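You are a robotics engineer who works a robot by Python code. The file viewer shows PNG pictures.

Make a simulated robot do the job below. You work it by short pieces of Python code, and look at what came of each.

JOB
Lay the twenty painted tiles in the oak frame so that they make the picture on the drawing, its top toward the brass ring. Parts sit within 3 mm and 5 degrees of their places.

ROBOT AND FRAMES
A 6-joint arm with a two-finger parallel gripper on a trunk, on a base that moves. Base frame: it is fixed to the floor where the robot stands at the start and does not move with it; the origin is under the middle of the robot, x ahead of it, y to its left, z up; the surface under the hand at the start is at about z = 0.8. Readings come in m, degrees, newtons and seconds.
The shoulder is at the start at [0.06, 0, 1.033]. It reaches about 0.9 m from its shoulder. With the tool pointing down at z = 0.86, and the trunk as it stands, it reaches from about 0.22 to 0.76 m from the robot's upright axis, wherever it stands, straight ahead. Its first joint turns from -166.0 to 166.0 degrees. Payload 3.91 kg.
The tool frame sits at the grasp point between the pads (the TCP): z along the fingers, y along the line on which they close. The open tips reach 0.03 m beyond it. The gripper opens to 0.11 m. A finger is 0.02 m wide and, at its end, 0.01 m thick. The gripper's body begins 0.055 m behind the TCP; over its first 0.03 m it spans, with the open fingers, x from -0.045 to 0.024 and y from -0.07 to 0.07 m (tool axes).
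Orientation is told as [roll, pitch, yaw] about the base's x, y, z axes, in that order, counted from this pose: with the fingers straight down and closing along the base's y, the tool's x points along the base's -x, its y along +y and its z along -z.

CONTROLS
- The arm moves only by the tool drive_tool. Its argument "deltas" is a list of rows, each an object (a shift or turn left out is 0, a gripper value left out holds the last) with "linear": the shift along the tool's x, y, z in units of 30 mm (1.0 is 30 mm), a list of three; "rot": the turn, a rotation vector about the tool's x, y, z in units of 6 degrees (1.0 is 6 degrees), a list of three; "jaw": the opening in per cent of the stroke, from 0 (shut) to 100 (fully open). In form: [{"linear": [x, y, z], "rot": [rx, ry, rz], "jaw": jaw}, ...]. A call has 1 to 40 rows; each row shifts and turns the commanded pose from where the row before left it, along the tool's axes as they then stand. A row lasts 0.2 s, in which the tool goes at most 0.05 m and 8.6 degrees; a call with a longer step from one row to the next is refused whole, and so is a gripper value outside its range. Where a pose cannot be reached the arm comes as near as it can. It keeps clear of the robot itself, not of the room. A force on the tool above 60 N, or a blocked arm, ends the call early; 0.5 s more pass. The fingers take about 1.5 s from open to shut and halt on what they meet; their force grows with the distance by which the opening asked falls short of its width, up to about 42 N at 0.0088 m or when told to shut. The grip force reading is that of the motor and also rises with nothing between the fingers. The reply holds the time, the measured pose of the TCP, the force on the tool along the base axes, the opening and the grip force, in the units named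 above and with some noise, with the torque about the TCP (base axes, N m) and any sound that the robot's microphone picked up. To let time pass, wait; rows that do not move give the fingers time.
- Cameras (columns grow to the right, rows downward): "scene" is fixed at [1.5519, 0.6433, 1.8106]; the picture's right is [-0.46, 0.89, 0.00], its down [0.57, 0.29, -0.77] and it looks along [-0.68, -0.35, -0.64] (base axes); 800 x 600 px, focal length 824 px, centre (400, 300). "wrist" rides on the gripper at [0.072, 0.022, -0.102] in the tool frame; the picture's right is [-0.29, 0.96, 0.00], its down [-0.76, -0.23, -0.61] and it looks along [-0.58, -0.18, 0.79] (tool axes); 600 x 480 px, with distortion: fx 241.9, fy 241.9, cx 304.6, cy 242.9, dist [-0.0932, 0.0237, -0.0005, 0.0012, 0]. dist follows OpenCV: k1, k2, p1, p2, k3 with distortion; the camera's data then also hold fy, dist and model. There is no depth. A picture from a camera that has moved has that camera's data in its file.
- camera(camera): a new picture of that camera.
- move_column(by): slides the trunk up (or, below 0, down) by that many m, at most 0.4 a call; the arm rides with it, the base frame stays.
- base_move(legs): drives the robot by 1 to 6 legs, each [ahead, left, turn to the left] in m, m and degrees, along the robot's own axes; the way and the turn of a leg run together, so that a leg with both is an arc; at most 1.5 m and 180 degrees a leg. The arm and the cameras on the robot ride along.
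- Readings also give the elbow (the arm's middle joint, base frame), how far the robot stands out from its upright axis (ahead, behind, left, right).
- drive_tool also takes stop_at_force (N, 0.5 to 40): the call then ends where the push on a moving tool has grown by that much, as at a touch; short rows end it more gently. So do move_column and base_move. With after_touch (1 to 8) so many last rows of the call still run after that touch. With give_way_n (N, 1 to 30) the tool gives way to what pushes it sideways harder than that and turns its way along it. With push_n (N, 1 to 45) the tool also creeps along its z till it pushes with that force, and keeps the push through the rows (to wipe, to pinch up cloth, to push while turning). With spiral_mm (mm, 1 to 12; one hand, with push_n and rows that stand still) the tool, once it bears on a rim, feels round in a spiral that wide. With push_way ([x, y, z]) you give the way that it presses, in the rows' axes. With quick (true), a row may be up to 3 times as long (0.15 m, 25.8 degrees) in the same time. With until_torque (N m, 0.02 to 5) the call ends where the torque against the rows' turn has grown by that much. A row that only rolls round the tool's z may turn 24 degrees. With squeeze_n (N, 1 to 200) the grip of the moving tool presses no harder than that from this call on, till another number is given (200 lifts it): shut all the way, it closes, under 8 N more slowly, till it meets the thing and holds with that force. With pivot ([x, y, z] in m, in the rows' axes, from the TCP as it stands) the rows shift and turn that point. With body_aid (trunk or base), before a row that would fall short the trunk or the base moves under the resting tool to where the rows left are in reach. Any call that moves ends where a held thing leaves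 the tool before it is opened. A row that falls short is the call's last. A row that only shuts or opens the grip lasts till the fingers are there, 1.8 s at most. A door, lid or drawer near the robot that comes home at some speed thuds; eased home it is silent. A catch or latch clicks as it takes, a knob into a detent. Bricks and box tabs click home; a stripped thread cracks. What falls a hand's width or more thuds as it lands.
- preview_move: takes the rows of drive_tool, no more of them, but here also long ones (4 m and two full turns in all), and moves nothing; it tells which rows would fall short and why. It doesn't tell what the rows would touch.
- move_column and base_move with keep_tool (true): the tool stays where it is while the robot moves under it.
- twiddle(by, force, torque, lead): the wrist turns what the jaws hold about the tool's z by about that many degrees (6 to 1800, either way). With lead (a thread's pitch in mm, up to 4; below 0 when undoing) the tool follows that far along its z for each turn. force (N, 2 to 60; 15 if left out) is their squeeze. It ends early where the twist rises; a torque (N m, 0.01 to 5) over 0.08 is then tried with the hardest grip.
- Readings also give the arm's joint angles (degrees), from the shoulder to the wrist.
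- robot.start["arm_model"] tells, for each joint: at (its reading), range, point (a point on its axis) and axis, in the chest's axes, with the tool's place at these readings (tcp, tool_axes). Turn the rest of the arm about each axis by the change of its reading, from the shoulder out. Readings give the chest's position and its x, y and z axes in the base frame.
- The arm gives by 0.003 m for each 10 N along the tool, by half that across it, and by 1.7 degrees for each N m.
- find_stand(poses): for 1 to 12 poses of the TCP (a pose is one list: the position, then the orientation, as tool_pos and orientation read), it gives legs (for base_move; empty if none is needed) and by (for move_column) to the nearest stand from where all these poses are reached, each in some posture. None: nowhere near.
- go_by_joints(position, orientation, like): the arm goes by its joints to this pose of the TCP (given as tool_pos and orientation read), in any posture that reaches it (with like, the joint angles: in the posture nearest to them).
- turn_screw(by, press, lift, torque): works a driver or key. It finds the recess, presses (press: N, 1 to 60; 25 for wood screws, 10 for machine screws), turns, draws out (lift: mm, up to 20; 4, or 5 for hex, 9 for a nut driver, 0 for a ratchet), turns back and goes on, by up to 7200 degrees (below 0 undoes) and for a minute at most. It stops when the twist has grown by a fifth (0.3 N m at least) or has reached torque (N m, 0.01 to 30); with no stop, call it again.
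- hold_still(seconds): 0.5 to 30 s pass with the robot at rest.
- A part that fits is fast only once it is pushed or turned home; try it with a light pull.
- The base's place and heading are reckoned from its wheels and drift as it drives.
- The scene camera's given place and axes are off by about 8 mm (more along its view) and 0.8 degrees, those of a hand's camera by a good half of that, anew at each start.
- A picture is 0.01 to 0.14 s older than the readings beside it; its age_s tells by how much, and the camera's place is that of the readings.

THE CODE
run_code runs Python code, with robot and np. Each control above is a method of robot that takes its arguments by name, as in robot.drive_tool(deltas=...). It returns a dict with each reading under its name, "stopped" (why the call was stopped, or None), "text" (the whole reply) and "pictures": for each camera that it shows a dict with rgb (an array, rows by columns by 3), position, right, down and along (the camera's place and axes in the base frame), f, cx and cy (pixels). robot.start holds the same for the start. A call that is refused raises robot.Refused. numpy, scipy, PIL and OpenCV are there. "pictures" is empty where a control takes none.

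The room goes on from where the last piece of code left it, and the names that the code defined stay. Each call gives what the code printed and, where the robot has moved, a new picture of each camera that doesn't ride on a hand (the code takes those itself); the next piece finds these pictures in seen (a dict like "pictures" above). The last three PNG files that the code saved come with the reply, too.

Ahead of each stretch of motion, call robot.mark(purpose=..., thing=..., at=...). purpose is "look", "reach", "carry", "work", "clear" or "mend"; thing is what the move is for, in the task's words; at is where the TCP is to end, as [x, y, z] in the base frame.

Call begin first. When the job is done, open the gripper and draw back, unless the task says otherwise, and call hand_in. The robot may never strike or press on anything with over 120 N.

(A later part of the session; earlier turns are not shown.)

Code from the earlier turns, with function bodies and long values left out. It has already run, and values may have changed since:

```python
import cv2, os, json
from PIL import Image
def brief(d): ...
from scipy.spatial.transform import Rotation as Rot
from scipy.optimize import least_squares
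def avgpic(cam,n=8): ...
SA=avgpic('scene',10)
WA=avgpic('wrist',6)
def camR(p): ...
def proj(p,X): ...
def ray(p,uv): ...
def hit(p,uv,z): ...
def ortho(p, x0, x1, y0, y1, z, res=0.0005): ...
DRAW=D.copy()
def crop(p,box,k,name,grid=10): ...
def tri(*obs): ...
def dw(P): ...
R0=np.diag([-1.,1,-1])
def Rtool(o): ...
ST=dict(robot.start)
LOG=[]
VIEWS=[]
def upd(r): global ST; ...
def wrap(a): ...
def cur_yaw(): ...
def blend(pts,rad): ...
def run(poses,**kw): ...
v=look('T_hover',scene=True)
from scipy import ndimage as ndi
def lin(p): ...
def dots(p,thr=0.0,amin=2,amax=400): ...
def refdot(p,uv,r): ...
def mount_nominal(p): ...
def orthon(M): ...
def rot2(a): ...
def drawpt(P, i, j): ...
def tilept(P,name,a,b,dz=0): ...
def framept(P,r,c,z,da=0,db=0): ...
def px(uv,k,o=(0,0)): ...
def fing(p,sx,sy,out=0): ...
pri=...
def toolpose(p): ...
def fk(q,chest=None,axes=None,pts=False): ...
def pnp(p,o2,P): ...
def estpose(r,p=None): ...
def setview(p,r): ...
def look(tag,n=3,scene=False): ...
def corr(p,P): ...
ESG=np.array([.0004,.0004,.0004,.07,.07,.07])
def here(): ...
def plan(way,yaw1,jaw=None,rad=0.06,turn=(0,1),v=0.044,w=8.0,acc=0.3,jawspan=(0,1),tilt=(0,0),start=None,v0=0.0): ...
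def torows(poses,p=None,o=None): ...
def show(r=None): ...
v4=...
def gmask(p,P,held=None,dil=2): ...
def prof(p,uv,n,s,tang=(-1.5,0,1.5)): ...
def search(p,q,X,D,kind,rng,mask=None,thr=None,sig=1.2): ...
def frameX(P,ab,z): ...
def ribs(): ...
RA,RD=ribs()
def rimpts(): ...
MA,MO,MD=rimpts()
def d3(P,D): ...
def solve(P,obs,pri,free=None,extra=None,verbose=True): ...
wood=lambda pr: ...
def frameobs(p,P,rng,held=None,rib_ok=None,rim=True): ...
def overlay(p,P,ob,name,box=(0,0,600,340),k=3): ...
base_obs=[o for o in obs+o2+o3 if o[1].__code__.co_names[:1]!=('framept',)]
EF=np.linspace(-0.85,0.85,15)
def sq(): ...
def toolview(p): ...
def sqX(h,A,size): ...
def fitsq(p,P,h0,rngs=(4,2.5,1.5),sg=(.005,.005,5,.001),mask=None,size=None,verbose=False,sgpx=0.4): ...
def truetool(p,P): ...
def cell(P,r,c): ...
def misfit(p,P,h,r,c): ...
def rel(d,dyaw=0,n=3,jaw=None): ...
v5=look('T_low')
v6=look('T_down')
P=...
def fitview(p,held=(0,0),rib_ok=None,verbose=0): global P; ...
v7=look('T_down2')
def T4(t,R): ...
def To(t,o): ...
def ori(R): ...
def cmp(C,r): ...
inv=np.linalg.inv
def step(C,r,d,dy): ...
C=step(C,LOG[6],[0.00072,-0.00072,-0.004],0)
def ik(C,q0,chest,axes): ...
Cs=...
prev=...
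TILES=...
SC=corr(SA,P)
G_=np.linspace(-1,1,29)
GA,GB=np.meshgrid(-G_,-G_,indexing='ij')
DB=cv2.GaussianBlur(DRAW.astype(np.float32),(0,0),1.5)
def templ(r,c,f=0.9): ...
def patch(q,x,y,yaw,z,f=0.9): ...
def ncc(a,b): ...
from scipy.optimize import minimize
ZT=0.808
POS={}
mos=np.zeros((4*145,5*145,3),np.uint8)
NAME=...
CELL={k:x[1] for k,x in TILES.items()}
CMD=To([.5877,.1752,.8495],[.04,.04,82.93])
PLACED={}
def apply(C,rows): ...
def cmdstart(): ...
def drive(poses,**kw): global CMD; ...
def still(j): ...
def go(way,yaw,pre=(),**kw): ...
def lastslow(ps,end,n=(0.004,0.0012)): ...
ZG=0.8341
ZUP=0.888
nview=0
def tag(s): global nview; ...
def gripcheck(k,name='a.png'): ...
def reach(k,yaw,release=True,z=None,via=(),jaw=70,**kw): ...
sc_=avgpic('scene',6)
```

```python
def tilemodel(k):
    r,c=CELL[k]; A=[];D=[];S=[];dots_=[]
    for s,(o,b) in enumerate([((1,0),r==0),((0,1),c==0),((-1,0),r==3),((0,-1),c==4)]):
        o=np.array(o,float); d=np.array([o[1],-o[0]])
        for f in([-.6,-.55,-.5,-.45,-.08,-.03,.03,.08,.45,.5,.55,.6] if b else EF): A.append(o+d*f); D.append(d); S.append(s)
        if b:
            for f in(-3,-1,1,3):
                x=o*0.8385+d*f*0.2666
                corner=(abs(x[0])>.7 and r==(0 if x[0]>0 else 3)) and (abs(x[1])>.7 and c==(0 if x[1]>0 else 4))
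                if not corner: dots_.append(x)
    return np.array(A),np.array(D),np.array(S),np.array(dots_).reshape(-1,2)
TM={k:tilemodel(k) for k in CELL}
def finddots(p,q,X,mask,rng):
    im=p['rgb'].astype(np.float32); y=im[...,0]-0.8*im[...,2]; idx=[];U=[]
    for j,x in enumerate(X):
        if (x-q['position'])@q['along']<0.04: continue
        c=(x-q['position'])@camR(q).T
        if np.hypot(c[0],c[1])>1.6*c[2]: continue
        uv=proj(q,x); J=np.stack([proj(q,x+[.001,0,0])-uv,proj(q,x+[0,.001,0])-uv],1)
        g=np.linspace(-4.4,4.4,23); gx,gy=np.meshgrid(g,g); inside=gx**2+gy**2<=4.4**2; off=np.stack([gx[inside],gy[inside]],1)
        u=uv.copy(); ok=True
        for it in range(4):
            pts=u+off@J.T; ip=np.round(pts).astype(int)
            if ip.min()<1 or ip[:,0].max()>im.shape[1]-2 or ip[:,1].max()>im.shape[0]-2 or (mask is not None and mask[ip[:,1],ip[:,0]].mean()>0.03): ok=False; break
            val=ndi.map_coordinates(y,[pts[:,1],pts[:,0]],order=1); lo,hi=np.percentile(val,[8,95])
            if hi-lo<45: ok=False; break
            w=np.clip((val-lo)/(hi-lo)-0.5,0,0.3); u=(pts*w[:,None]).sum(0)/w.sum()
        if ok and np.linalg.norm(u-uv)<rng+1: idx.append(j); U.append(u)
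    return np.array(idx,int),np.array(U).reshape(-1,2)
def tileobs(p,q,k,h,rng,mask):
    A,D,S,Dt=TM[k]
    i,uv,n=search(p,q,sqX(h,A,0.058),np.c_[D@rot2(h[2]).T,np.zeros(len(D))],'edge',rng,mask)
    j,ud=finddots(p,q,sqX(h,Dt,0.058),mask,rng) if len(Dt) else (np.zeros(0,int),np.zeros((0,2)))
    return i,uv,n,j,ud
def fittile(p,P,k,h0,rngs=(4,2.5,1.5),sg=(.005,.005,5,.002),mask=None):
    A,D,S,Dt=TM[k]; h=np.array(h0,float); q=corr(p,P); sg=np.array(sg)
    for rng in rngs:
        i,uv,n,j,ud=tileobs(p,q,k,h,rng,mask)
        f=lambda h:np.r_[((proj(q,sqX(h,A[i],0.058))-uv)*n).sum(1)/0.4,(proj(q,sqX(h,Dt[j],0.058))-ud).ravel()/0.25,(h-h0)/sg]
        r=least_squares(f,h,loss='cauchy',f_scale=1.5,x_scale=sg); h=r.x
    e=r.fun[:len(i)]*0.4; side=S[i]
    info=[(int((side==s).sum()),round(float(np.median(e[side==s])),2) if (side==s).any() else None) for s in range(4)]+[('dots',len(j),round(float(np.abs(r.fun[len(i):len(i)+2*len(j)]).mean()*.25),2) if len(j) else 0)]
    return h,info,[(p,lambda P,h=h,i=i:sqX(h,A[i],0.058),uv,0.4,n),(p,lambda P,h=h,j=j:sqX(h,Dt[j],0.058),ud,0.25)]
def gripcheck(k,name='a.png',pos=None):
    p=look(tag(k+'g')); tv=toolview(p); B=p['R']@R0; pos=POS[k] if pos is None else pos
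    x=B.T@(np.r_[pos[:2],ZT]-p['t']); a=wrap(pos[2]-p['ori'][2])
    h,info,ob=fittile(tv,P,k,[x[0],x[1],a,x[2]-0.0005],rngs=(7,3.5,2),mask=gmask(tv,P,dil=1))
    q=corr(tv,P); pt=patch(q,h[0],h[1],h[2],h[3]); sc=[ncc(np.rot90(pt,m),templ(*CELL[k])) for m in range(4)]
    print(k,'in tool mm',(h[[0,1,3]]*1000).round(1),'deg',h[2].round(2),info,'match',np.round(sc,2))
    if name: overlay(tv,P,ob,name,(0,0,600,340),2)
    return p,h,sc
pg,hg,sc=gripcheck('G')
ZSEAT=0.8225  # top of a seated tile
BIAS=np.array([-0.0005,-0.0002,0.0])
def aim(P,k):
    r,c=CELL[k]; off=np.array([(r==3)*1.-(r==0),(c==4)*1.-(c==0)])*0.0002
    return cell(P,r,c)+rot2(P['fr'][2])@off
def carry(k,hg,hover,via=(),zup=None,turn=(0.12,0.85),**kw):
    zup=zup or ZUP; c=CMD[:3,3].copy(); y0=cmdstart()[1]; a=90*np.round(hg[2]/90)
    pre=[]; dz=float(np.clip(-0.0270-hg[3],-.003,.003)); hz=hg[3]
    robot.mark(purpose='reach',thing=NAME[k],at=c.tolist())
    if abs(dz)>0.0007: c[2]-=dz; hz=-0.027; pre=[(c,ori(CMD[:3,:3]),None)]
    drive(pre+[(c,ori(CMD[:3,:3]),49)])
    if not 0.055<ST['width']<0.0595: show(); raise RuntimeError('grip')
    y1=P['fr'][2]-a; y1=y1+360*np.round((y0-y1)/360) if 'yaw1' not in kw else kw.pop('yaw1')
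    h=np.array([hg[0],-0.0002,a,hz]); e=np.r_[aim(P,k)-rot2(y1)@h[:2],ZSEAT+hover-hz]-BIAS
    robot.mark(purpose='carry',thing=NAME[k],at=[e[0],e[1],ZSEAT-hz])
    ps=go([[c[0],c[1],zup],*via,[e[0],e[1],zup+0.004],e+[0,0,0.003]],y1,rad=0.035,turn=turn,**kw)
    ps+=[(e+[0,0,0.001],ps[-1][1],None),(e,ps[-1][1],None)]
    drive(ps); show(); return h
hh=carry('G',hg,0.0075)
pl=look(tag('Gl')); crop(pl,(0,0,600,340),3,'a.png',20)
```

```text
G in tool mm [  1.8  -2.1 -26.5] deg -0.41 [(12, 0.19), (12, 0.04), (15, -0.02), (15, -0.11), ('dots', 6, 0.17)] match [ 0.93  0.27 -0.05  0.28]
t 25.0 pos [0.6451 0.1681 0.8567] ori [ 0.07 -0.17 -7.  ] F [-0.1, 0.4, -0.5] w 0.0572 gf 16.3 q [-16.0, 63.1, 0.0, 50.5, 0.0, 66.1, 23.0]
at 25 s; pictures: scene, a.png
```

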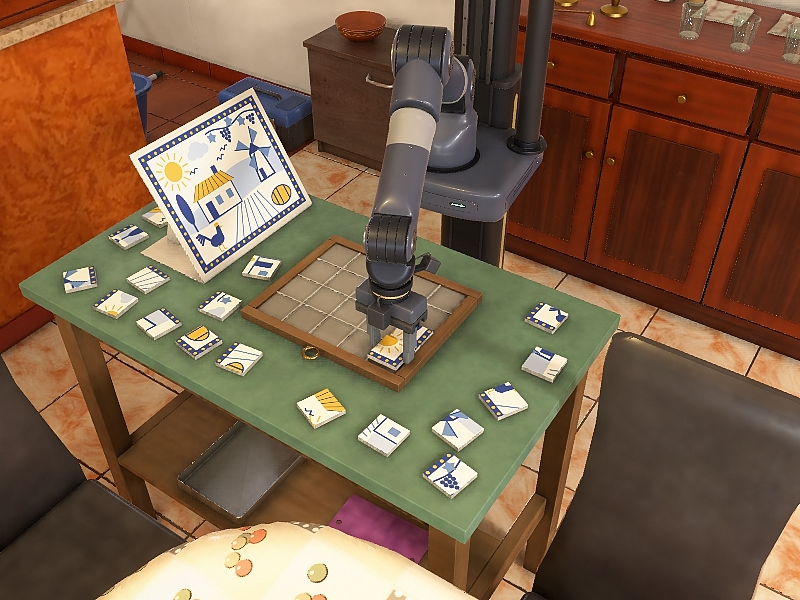

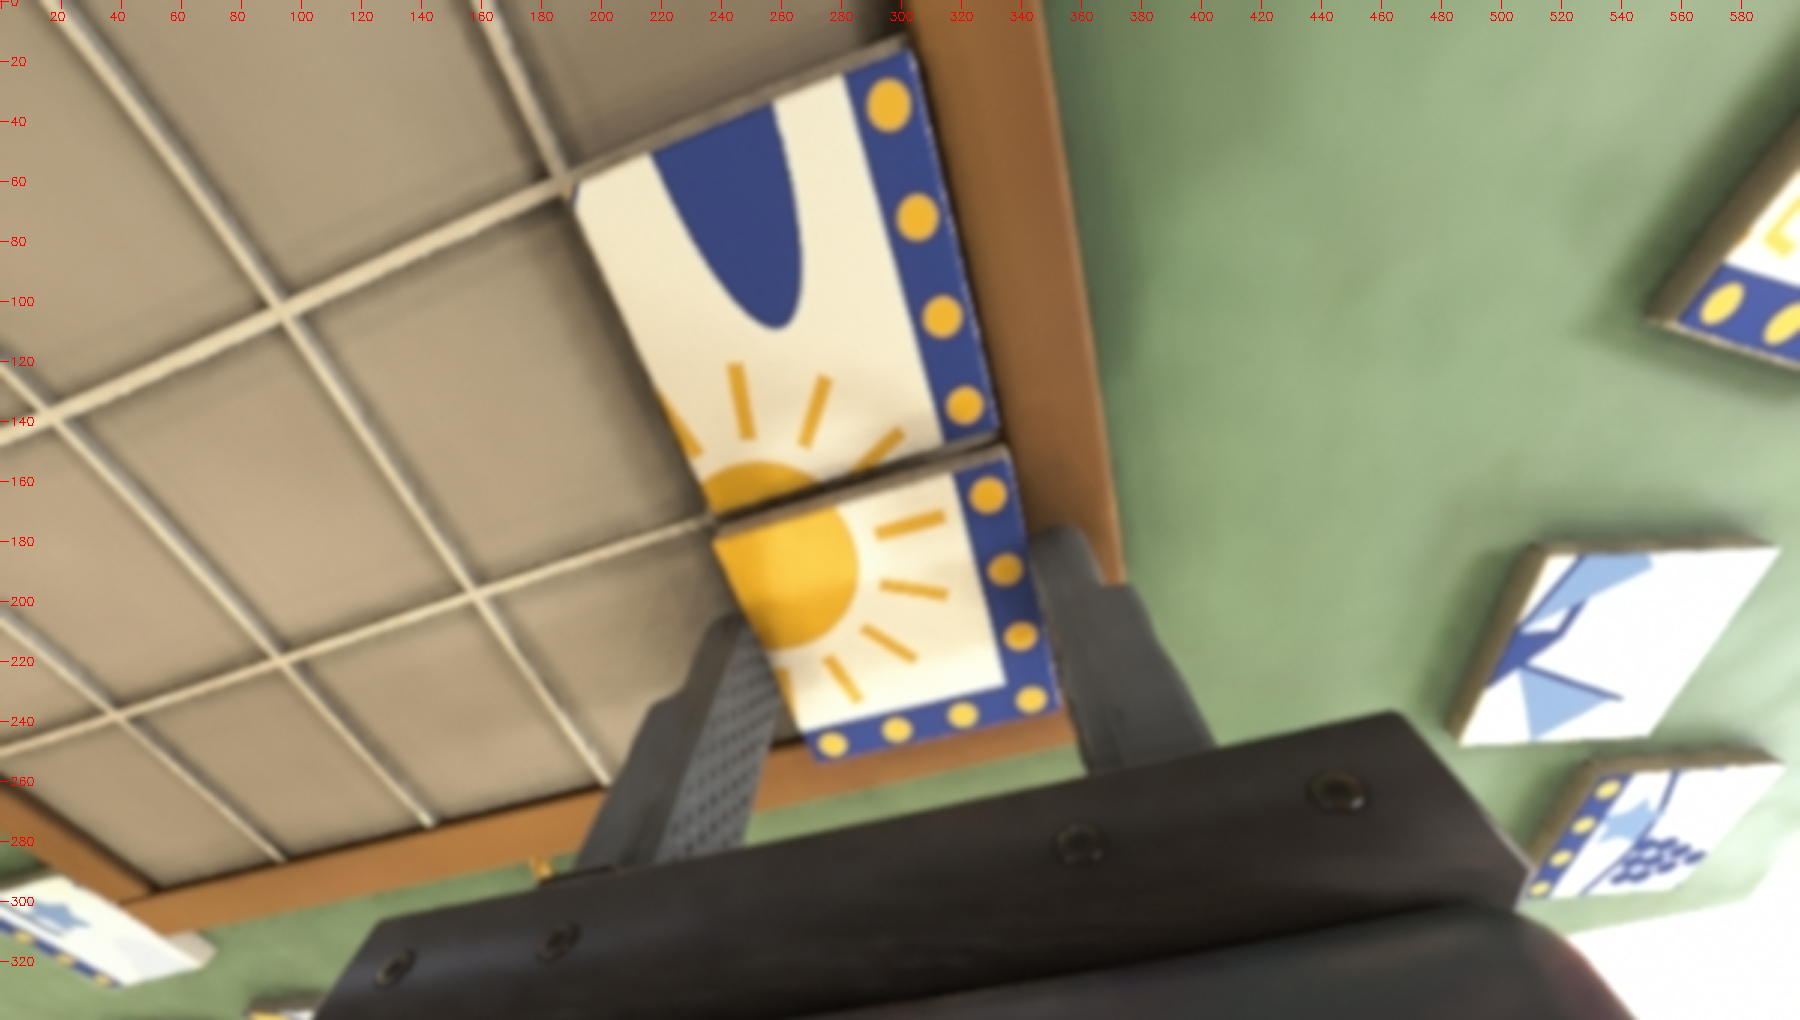

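```python
def ribok(placed):
    occ={CELL[k] for k in placed}; ok=[]
    for (a,b),d in zip(RA,RD):
        n=np.array([d[1],d[0]])*0.3
        ok.append(all((int(np.floor(2-a-s*n[0])),int(np.floor(2.5-b-s*n[1]))) not in occ for s in(-1,1)))
    return np.array(ok)
def ptile(P,k):
    r,c=CELL[k]; e=P['p_'+k]; xy=cell(P,r,c)+rot2(P['fr'][2])@e[:2]
    return np.r_[xy,P['fr'][2]+e[2],P['zs'][0]]
def rimobs(p,P,rng,m,placed):
    q=corr(p,P); out=[]; occ={CELL[k] for k in placed}
    X=frameX(P,MA*P['pitch']+MO*P['rw'][1],P['zrim'][0]); face=((q['position']-X)*d3(P,MO)).sum(1)
    s=np.where(face<-0.01)[0]; i,uv,n=search(p,q,X[s],d3(P,MD[s]),'edge',rng,m,thr=5); i=s[i]
    if len(i): out.append((p,lambda P,i=i:frameX(P,MA[i]*P['pitch']+MO[i]*P['rw'][1],P['zrim'][0]),uv,0.9,n))
    X=frameX(P,MA*P['pitch']+MO*P['rw'][0],P['zrim'][0]); face=((q['position']-X)*d3(P,MO)).sum(1)
    emp=np.array([(int(np.floor(2-a+o[0]*.3)),int(np.floor(2.5-b+o[1]*.3))) not in occ for (a,b),o in zip(MA,MO)])
    s=np.where((face<-0.03)&emp)[0]; i,uv,n=search(p,q,X[s],d3(P,MD[s]),'up',rng,m); i=s[i]
    if len(i): out.append((p,lambda P,i=i:frameX(P,MA[i]*P['pitch']+MO[i]*P['rw'][0],P['zrim'][0]),uv,0.8,n))
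    return out
def mapobs(p,P,rng,held,placed,rim=True):
    q=corr(p,P); m=gmask(p,P,held); out=frameobs(p,P,rng,held,ribok(placed),rim=False); used=[]
    if rim: out+=rimobs(p,P,rng,m,placed)
    for k in placed:
        A,D,S,Dt=TM[k]; i,uv,n,j,ud=tileobs(p,q,k,ptile(P,k),min(rng,3),m)
        if len(i)+len(j)<4: continue
        used.append(k)
        if len(i): out.append((p,lambda P,k=k,a=A[i]:sqX(ptile(P,k),a,0.058),uv,0.7,n))
        if len(j): out.append((p,lambda P,k=k,a=Dt[j]:sqX(ptile(P,k),a,0.058),ud,0.4))
    return out,used
def inhand(p,k,h0,sg=(.004,.002,2,.002)):
    tv=toolview(p); return fittile(tv,P,k,h0,rngs=(3,2,1.5),sg=sg,mask=gmask(tv,P,dil=0))
P['zs']=np.array([ZSEAT]); pri['zs']=(ZSEAT,0.002); P['zrim']=np.array([0.8186]); P['rw']=np.array([-0.001,0.019]); pri['rw']=(P['rw'].copy(),0.003); pri['zrim']=(0.8186,0.002)
PSG=np.array([.0005,.0005,.5]); P['p_T']=np.zeros(3); pri['p_T']=(0,PSG)
for p in(pg,pl): P['e_'+p['tag']]=np.zeros(6)
for p in VIEWS: pri['e_'+p['tag']]=(0,ESG); P.setdefault('e_'+p['tag'],np.zeros(6))
pri['ts']=(0.058,0.0003)
MAPV=[(v4,(0,0),[]),(v5,(0,0),[]),(v6,(0,0),[]),(v7,(0,0),[]),(pg,None,['T']),(pl,(-hh[0],0),['T']),(v,None,[]),(WA,None,[])]
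def heldobs(p,k,key):
    tv=toolview(p); q=corr(tv,P); A,D,S,Dt=TM[k]; i,uv,n,j,ud=tileobs(tv,q,k,P[key],2,gmask(tv,P,dil=0))
    return [(tv,lambda P:sqX(P[key],A[i],0.058),uv,0.5,n)]+([(tv,lambda P:sqX(P[key],Dt[j],0.058),ud,0.3)] if len(j) else [])
P['hT']=inhand(v4,'T',[0,0,-90,-.0275])[0]; P['hG']=inhand(pl,'G',hh)[0]; print(P['hT'],P['hG'])
pri['hT']=(np.array([0,0,-90,-.027]),np.array([.01,.00015,.1,.01])); pri['hG']=(np.array([0,0,0,-.027]),np.array([.01,.00015,.1,.01]))
for rng in(5,3,2):
    mo=frameobs(SA,P,1.5,rim=False)
    for p,held,pla in MAPV: mo+=mapobs(p,P,rng,held,pla)[0]
    mo+=heldobs(v4,'T','hT')+heldobs(pl,'G','hG')
    P=solve(P,base_obs+mo,pri,verbose=2 if rng==2 else 0)
overlay(pl,P,mo,'a.png'); overlay(pg,P,mo,'b.png')
print(misfit(pl,P,P['hG'],0,0), truetool(pl,P)[0]-CMD[:3,3])
```

```text
[  0.0001512   -0.00024067 -89.87225931  -0.02799752] [ 0.00217203 -0.00028044 -0.2061459  -0.02603375]
code13:29: RuntimeWarning: invalid value encountered in cast
  g=np.clip(np.round(uv+k*n).astype(int),0,[Ww-1,Hh-1]); ok&=mask[g[:,1],g[:,0]]==0
rms 0.54 med 0.24 1372
sc [-0.0022  0.0073  0.0248  0.0177 -0.3021 -0.6649] +- [0.0021 0.0021 0.0018 0.0724 0.0771 0.0564]
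wc [ 0.0036  0.0034 -0.0007  0.0109 -0.182   0.6607] +- [0.0002 0.0004 0.0006 0.0555 0.0401 0.0462]
dr [ 0.5829 -0.3763  1.0275 -0.1767 -2.6586  1.5372] +- [0.0005 0.0005 0.0007 0.0014 0.0016 0.0022]
dp [0.0153 0.0068] +- [0.     0.0001]
T [ 0.3286 -0.1494  0.078 ] +- [0.0003 0.0003 0.161 ]
S [ 0.5231 -0.1773 10.2869] +- [0.0005 0.0004 0.3099]
ts [0.0579] +- [0.0002]
zt [0.8075] +- [0.0007]
fr [ 0.5418  0.0569 -7.0439] +- [0.0002 0.0003 0.0507]
pitch [0.0613] +- [0.0001]
zr [0.8165] +- [0.0006]
zrim [0.8168] +- [0.0007]
fw [0.0094] +- [0.0004]
Td [0.2664 0.8374] +- [0.0011 0.0069]
e_start [ 0.0001 -0.0002 -0.0005  0.0061 -0.0287  0.0143] +- [0.0003 0.0003 0.0004 0.0539 0.0591 0.0474]
e_T_hover [-0.0002  0.0001 -0.0001  0.0807 -0.0013  0.0142] +- [0.0002 0.0003 0.0003 0.0809 0.0513 0.0456]
e_T_touch [ 0.     -0.0005  0.0005 -0.0616 -0.0323  0.0291] +- [0.0002 0.0003 0.0003 0.0782 0.0628 0.0487]
z0 [0.799] +- [0.0008]
e_T_grip [ 0.  0. -0. -0. -0.  0.] +- [0.0004 0.0004 0.0004 0.07   0.07   0.07  ]
e_T_over [ 0.0002  0.0002  0.0001 -0.0054 -0.0128 -0.0196] +- [0.0002 0.0002 0.0002 0.0626 0.0538 0.0423]
rw [-0.      0.0192] +- [0.0002 0.0002]
e_T_low [ 0.0003  0.0002 -0.     -0.0011 -0.0216  0.0212] +- [0.0002 0.0002 0.0002 0.061  0.0535 0.0416]
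e_T_down [ 0.      0.0008  0.0003  0.0092 -0.0106 -0.0094] +- [0.0002 0.0002 0.0002 0.0617 0.0524 0.0413]
e_T_down2 [-0.0001 -0.0001 -0.0002 -0.0247  0.0315 -0.0106] +- [0.0002 0.0002 0.0002 0.0638 0.0545 0.0418]
zs [0.822] +- [0.0007]
p_T [-0.0003  0.0005  0.375 ] +- [0.0001 0.0002 0.1502]
e_Gg2 [ 0.0001 -0.0006  0.0001 -0.0144 -0.0274 -0.0034] +- [0.0003 0.0003 0.0003 0.0693 0.0707 0.067 ]
e_Gl3 [-0.0003  0.     -0.0001  0.1088  0.0264 -0.0488] +- [0.0003 0.0003 0.0002 0.0709 0.0637 0.0476]
e_Gg1 [ 0.  0.  0.  0. -0. -0.] +- [0.0004 0.0004 0.0004 0.07   0.07   0.07  ]
hT [  0.0002  -0.     -89.9607  -0.0281] +- [0.0003 0.0001 0.088  0.0007]
hG [ 0.0022 -0.0001 -0.0848 -0.0261] +- [0.0003 0.0001 0.0983 0.0007]
(array([ 0.00095721, -0.00066193]), np.float64(0.12176481273721151), np.float64(0.8222880264970249)) [-0.00203149  0.0002838  -0.00013808]
at 25 s; pictures: a.png, b.png
```

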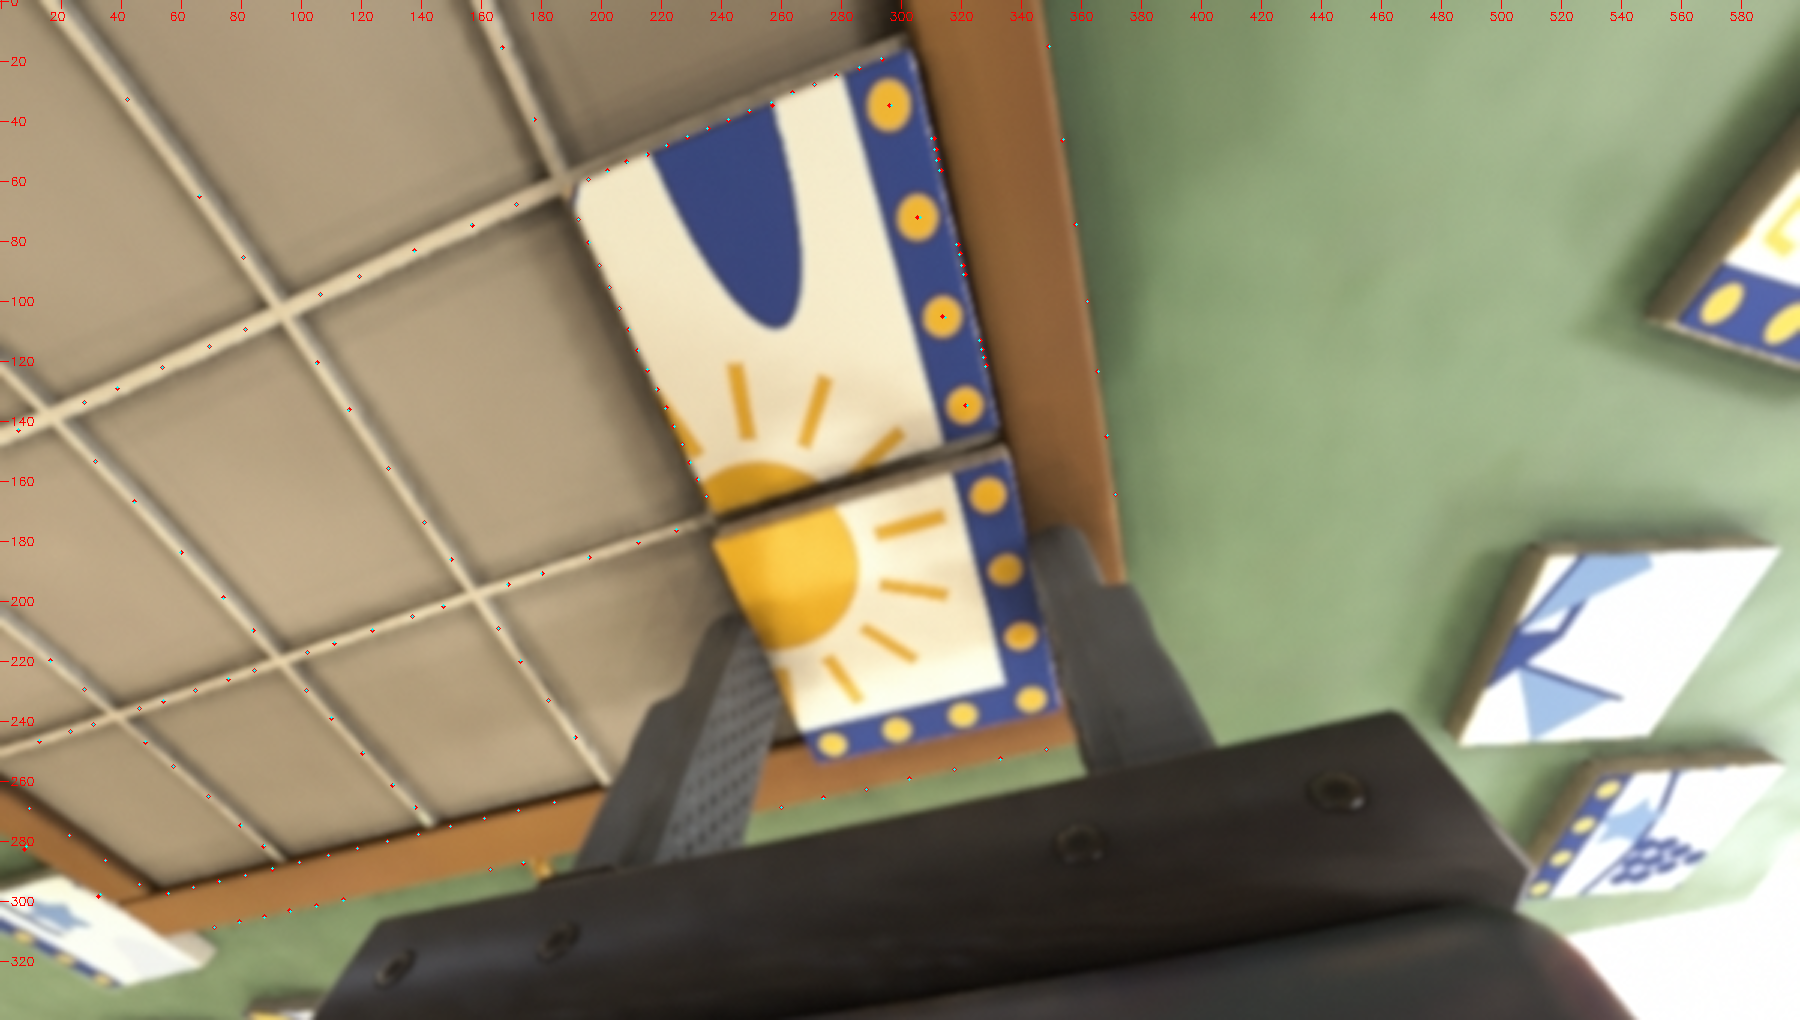

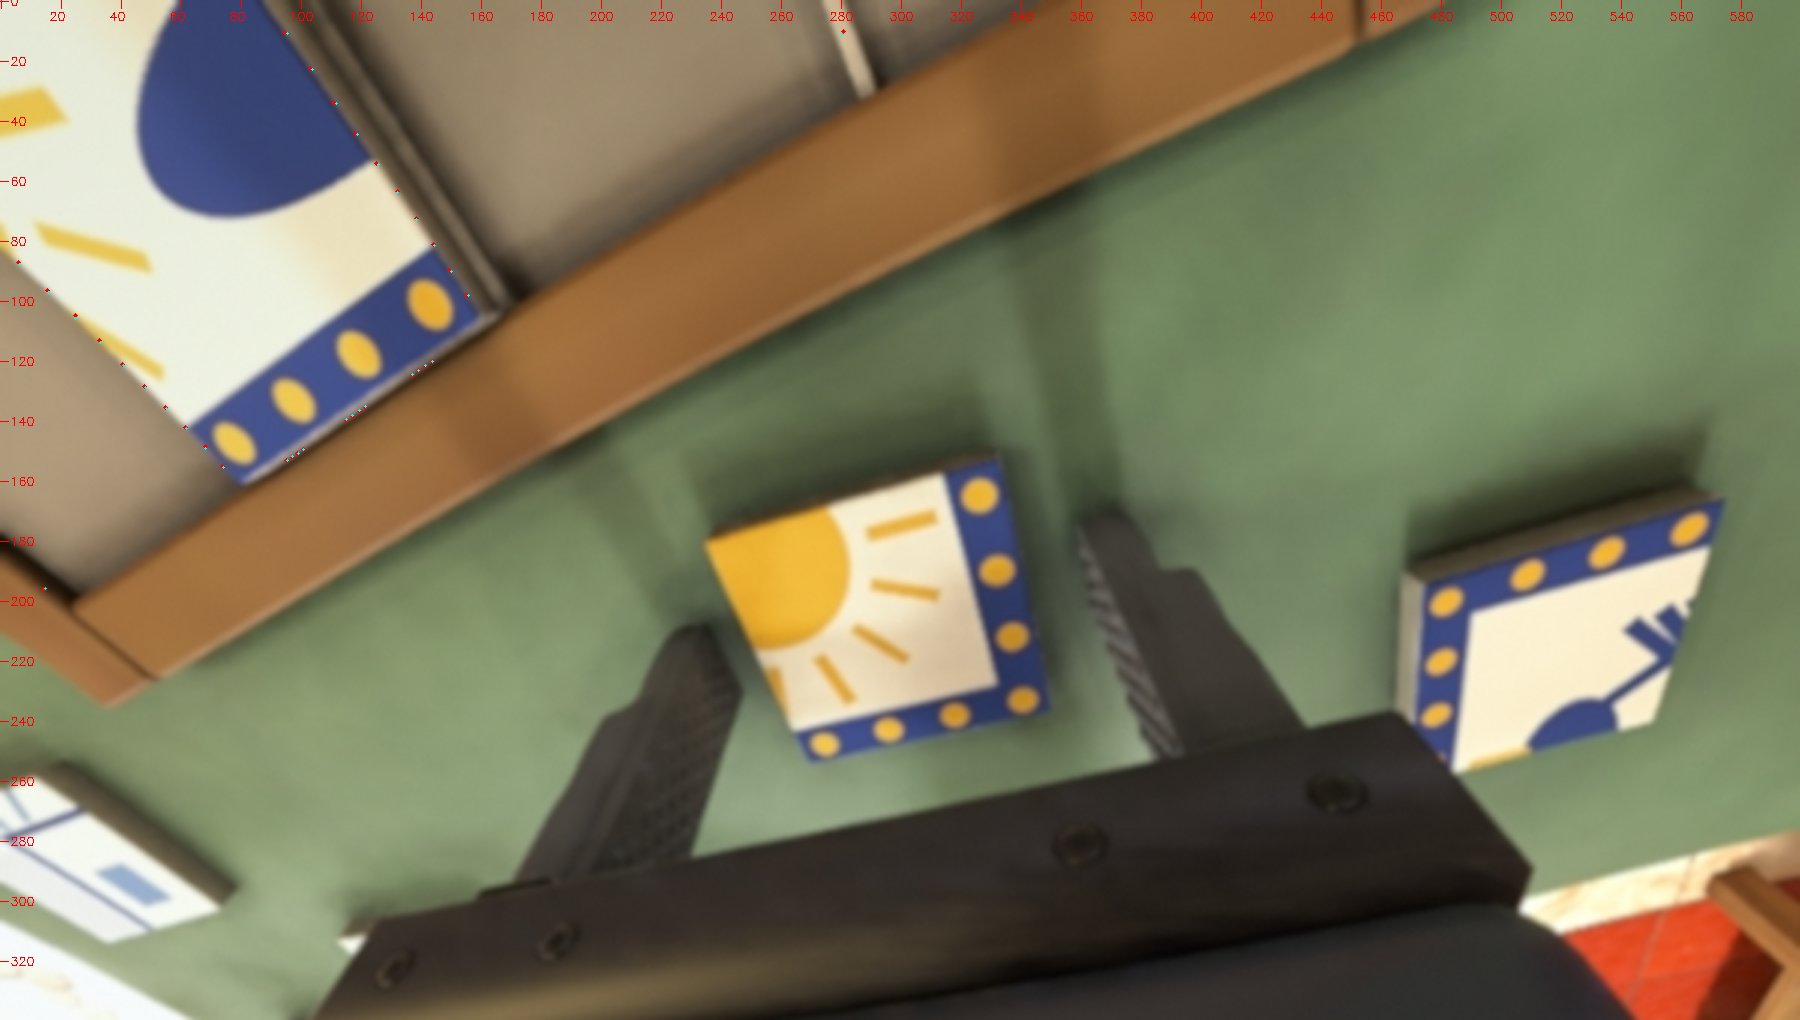

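```python
def aim(P,k):
    r,c=CELL[k]; off=np.array([(r==3)*1.-(r==0),(c==4)*1.-(c==0)])*-0.0004
    return cell(P,r,c)+rot2(P['fr'][2])@off
QLOG=[]
def jerr(pr=True):
    b=ST['robot x, y, heading']; q,_=ik(CMD,ST['joint angles'],ST['chest position'],ST['chest axes']); e=np.array(ST['joint angles'])-q
    QLOG.append((q,e))
    if pr: print('joint err',e.round(2))
def measure(k,h0,name='a.png',p=None,wide=1,held=True):
    global P
    p=p or look(tag(k+'l')); key='e_'+p['tag']; P[key]=np.zeros(6); pri[key]=(0,ESG*[2*wide,2*wide,1.5,1,1,1.5*wide])
    h,info,ob=inhand(p,k,h0,sg=(.003,.0003,.3,.0004))
    for rng in((8,5,3,2) if wide>1 else (4,2)):
        mo,used=mapobs(p,P,rng,(-h[0],h[1]),[x for x in PLACED if x!=k])
        pr=dict(pri)
        for u in used: pr['p_'+u]=(PT0[u],np.array([.00025,.00025,.25]))
        P=solve(P,mo,pr,free=[key]+['p_'+u for u in used],verbose=0)
    d,dy,zb=misfit(p,P,h,*CELL[k]); top=zb+0.008
    print(k,'held',(h[[0,1,3]]*1000).round(2),h[2].round(2),info)
    print('  to centre mm',(d*1000).round(2),'deg',round(dy,2),'over seat mm',round((top-P['zs'][0])*1000,2),'e',(P[key][:3]*1000).round(2),'true-cmd',((truetool(p,P)[0]-CMD[:3,3])*1000).round(2),'n',sum(len(o[2]) for o in mo),used)
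    if name: overlay(p,P,mo,name,k=2)
    d=d+aim(P,k)-cell(P,*CELL[k])
    return dict(p=p,h=h,d=d,dy=dy,over=top-P['zs'][0],dc=misfit(p,P,h,*CELL[k])[0])
PT0={'T':P['p_T'].copy()}
def nudge(d,dy,dz,n=3,lat=2,**kw):
    c=CMD[:3,3].copy(); o=ori(CMD[:3,:3]); ps=[]
    for i in range(1,n+1):
        a=min(1,i/lat); ps.append((c+np.r_[np.array(d)*a,dz*i/n],o+[0,0,dy*a],None))
    return drive(ps,**kw)
jerr()
m=measure('G',P['hG'],p=pl,name=None)
nudge(m['d']*[0.5,1],m['dy'],0.0050-m['over'],n=3); show(); jerr()
m=measure('G',P['hG'])
```

```text
joint err [-0.07 -0.45  0.    0.82 -0.03 -0.59  0.05]
G held [  2.22  -0.04 -26.11] -0.21 [(12, -0.0), (2, -0.95), (15, 0.01), (7, 0.1), ('dots', 5, 0.1)]
  to centre mm [ 1.   -0.69] deg 0.23 over seat mm 8.23 e [-0.37  0.02 -0.14] true-cmd [-2.08  0.29 -0.14] n 148 ['T']
t 25.9 pos [0.647  0.1676 0.8532] ori [ 0.05 -0.14 -6.77] F [-0.2, -0.2, -0.2] w 0.0572 gf 15.7 q [-15.9, 63.7, 0.0, 49.9, 0.0, 66.2, 22.7]
joint err [-0.02 -0.23  0.    0.38 -0.03 -0.27  0.03]
G held [  2.13  -0.03 -25.98] -0.22 [(12, -0.06), (2, -0.94), (15, 0.03), (7, 0.0), ('dots', 5, 0.11)]
  to centre mm [-0.42 -0.4 ] deg -0.09 over seat mm 5.2 e [-0.97  0.14  0.16] true-cmd [-1.26  0.36 -0.06] n 147 ['T']
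at 26 s; pictures: scene, a.png
```

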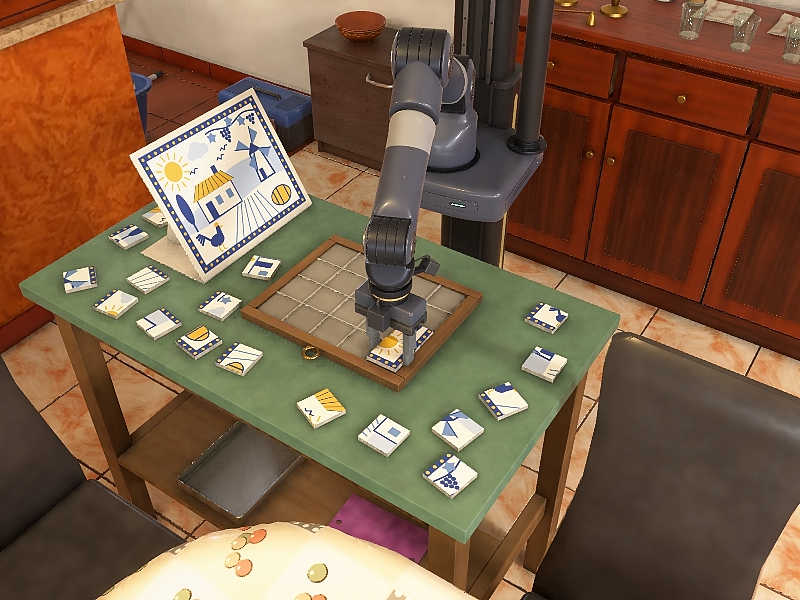

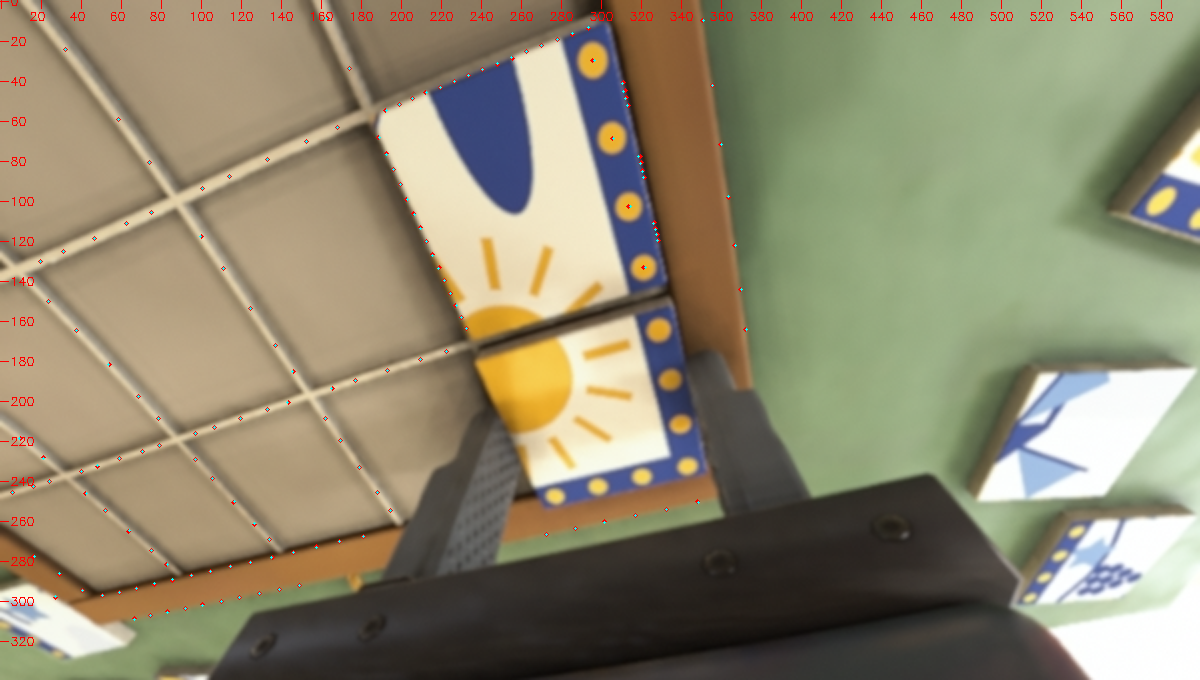

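```python
def setdown(k,m,extra=0.0003,n=4):
    nudge(m['d']*0.7 if np.linalg.norm(m['d'])>0.0002 else m['d']*0,m['dy'] if abs(m['dy'])>0.3 else 0,-m['over']-extra,n=n,lat=1,stop_at_force=3.5); show()
m['d']=m['d']*0; setdown('G',m); jerr()
m=measure('G',m['h'])
```

```text
STOPPED stopped in row 4: the force on the tool changed by as much a
t 27.4 pos [0.6461 0.1672 0.8496] ori [ 0.03 -0.05 -6.7 ] F [-0.3, -0.2, -0.4] w 0.0572 gf 16.3 q [-15.9, 64.0, 0.0, 50.1, 0.0, 65.8, 22.6]
joint err [-0.02 -0.27  0.    0.56 -0.02 -0.32 -0.07]
G held [  2.1   -0.05 -26.  ] -0.18 [(12, 0.08), (2, -1.16), (15, 0.01), (7, -0.0), ('dots', 5, 0.11)]
  to centre mm [-0.04 -0.04] deg -0.14 over seat mm 1.41 e [-0.19  0.37  0.27] true-cmd [-1.56  0.02 -0.18] n 138 ['T']
at 27 s; pictures: scene, a.png
```

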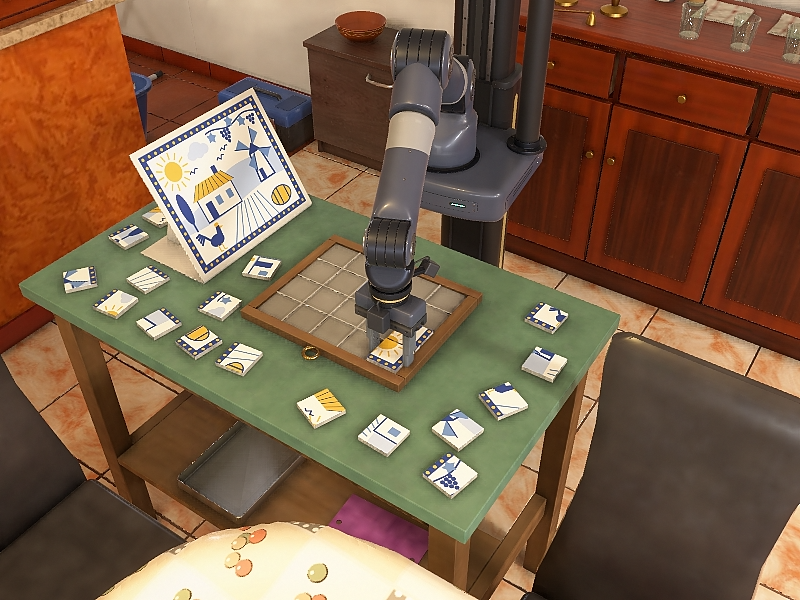

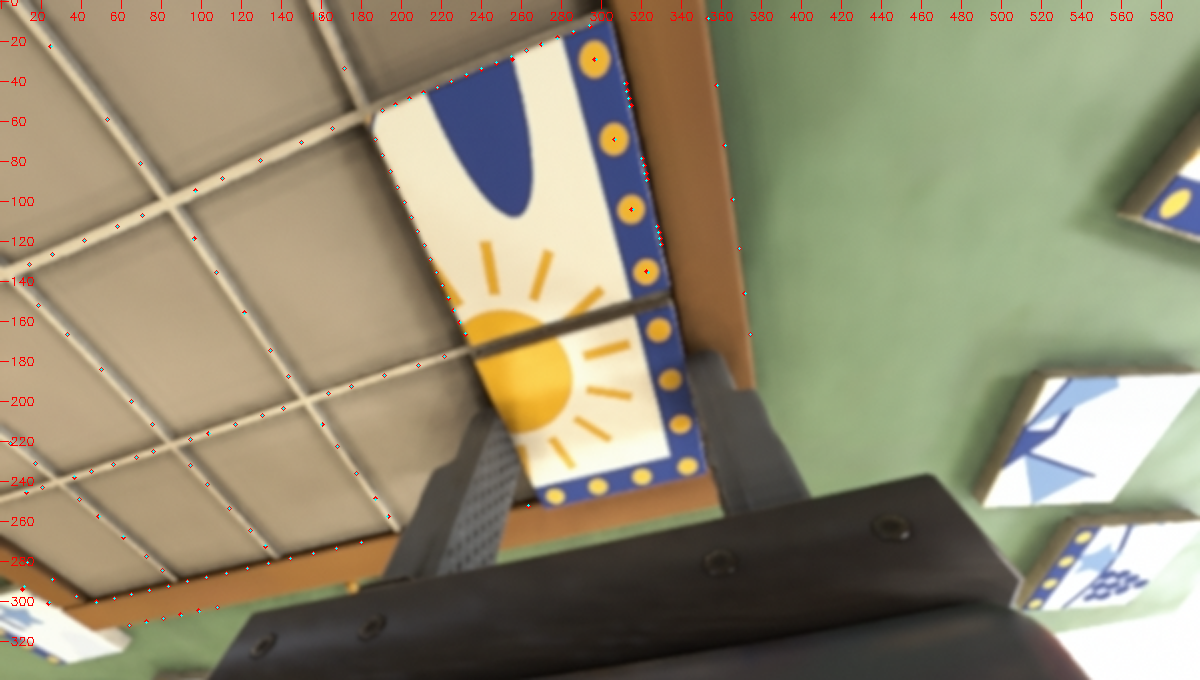

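```python
ZG=0.8352; HZ=-0.0280
def done(k,m):
    PLACED[k]=1; e=np.r_[rot2(-P['fr'][2])@(-m['dc']),-m['dy']]; e=np.clip(e,-np.array([.0012,.0012,.8]),[.0012,.0012,.8]); P['p_'+k]=e.copy(); PT0[k]=e.copy(); pri['p_'+k]=(e.copy(),PSG)
def carry(k,hg,hover=0.0065,via=(),zup=None,turn=(0.12,0.8),yaw1=None,hz0=None,first=None,**kw):
    zup=zup or ZUP; c=CMD[:3,3].copy(); y0=cmdstart()[1]; a=90*np.round(hg[2]/90); hz0=hz0 or HZ
    pre=[]; dz=float(np.clip(hz0-hg[3],-.003,.003)); hz=hg[3]
    robot.mark(purpose='reach',thing=NAME[k],at=c.tolist())
    if abs(dz)>0.0008: c[2]-=dz; hz=hg[3]+dz; pre=[(c,ori(CMD[:3,:3]),None)]
    drive(pre+[(c,ori(CMD[:3,:3]),49)])
    if not 0.055<ST['width']<0.0595: show(); raise RuntimeError('grip')
    y1=P['fr'][2]-a; y1=y1+360*np.round(((y0 if yaw1 is None else yaw1)-y1)/360)
    h=np.array([hg[0],0,a,hz]); e=np.r_[aim(P,k)-rot2(y1)@h[:2],P['zs'][0]+hover-hz]-BIAS
    robot.mark(purpose='carry',thing=NAME[k],at=[e[0],e[1],P['zs'][0]-hz])
    ps=go([[c[0],c[1],zup] if first is None else first,*via,[e[0],e[1],ZUP+0.008],e+[0,0,0.008]],y1,rad=kw.pop('rad',0.035),turn=turn,**kw)
    ps+=[(e+[0,0,z],ps[-1][1],None) for z in(0.0045,0.002,0.0006,0)]
    drive(ps); show(); return h
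done('G',m)
reach('F',POS['F'][2]+90,release='G')
pg,hg,sc=gripcheck('F')
if sc[0]>0.8 and np.abs(hg[:2]).max()<0.005:
    hh=carry('F',hg); jerr(); m=measure('F',hh,'b.png')
```

```text
t 30.8 pos [0.5349 0.4044 0.8346] ori [-0.01 -0.05 -6.7 ] F [0.8, 1.0, 0.3] w 0.0773 gf 0.0 q [-40.4, 67.5, 0.0, 45.6, 0.0, 66.8, 47.1]
F in tool mm [  2.4   1.2 -26.5] deg -89.91 [(15, -0.1), (15, 0.08), (15, -0.11), (15, 0.11), ('dots', 0, 0)] match [ 0.8  -0.23 -0.09 -0.09]
t 36.9 pos [ 0.5038 -0.0025  0.857 ] ori [ 0.01 -0.1  83.12] F [-0.1, -0.1, -0.4] w 0.0575 gf 16.1 q [0.4, 43.0, 0.0, 91.9, 0.1, 45.0, -83.6]
joint err [ 0.05 -0.15  0.    0.12  0.07 -0.02 -0.28]
F held [  3.19   0.06 -28.  ] -90.02 [(8, -0.04), (15, 0.1), (3, -0.21), (15, 0.1), ('dots', 0, 0)]
  to centre mm [-0.91 -1.66] deg -0.12 over seat mm 6.02 e [ 0.57  0.78 -0.58] true-cmd [ 0.47  0.64 -0.49] n 99 []
at 37 s; pictures: scene, a.png, b.png
```

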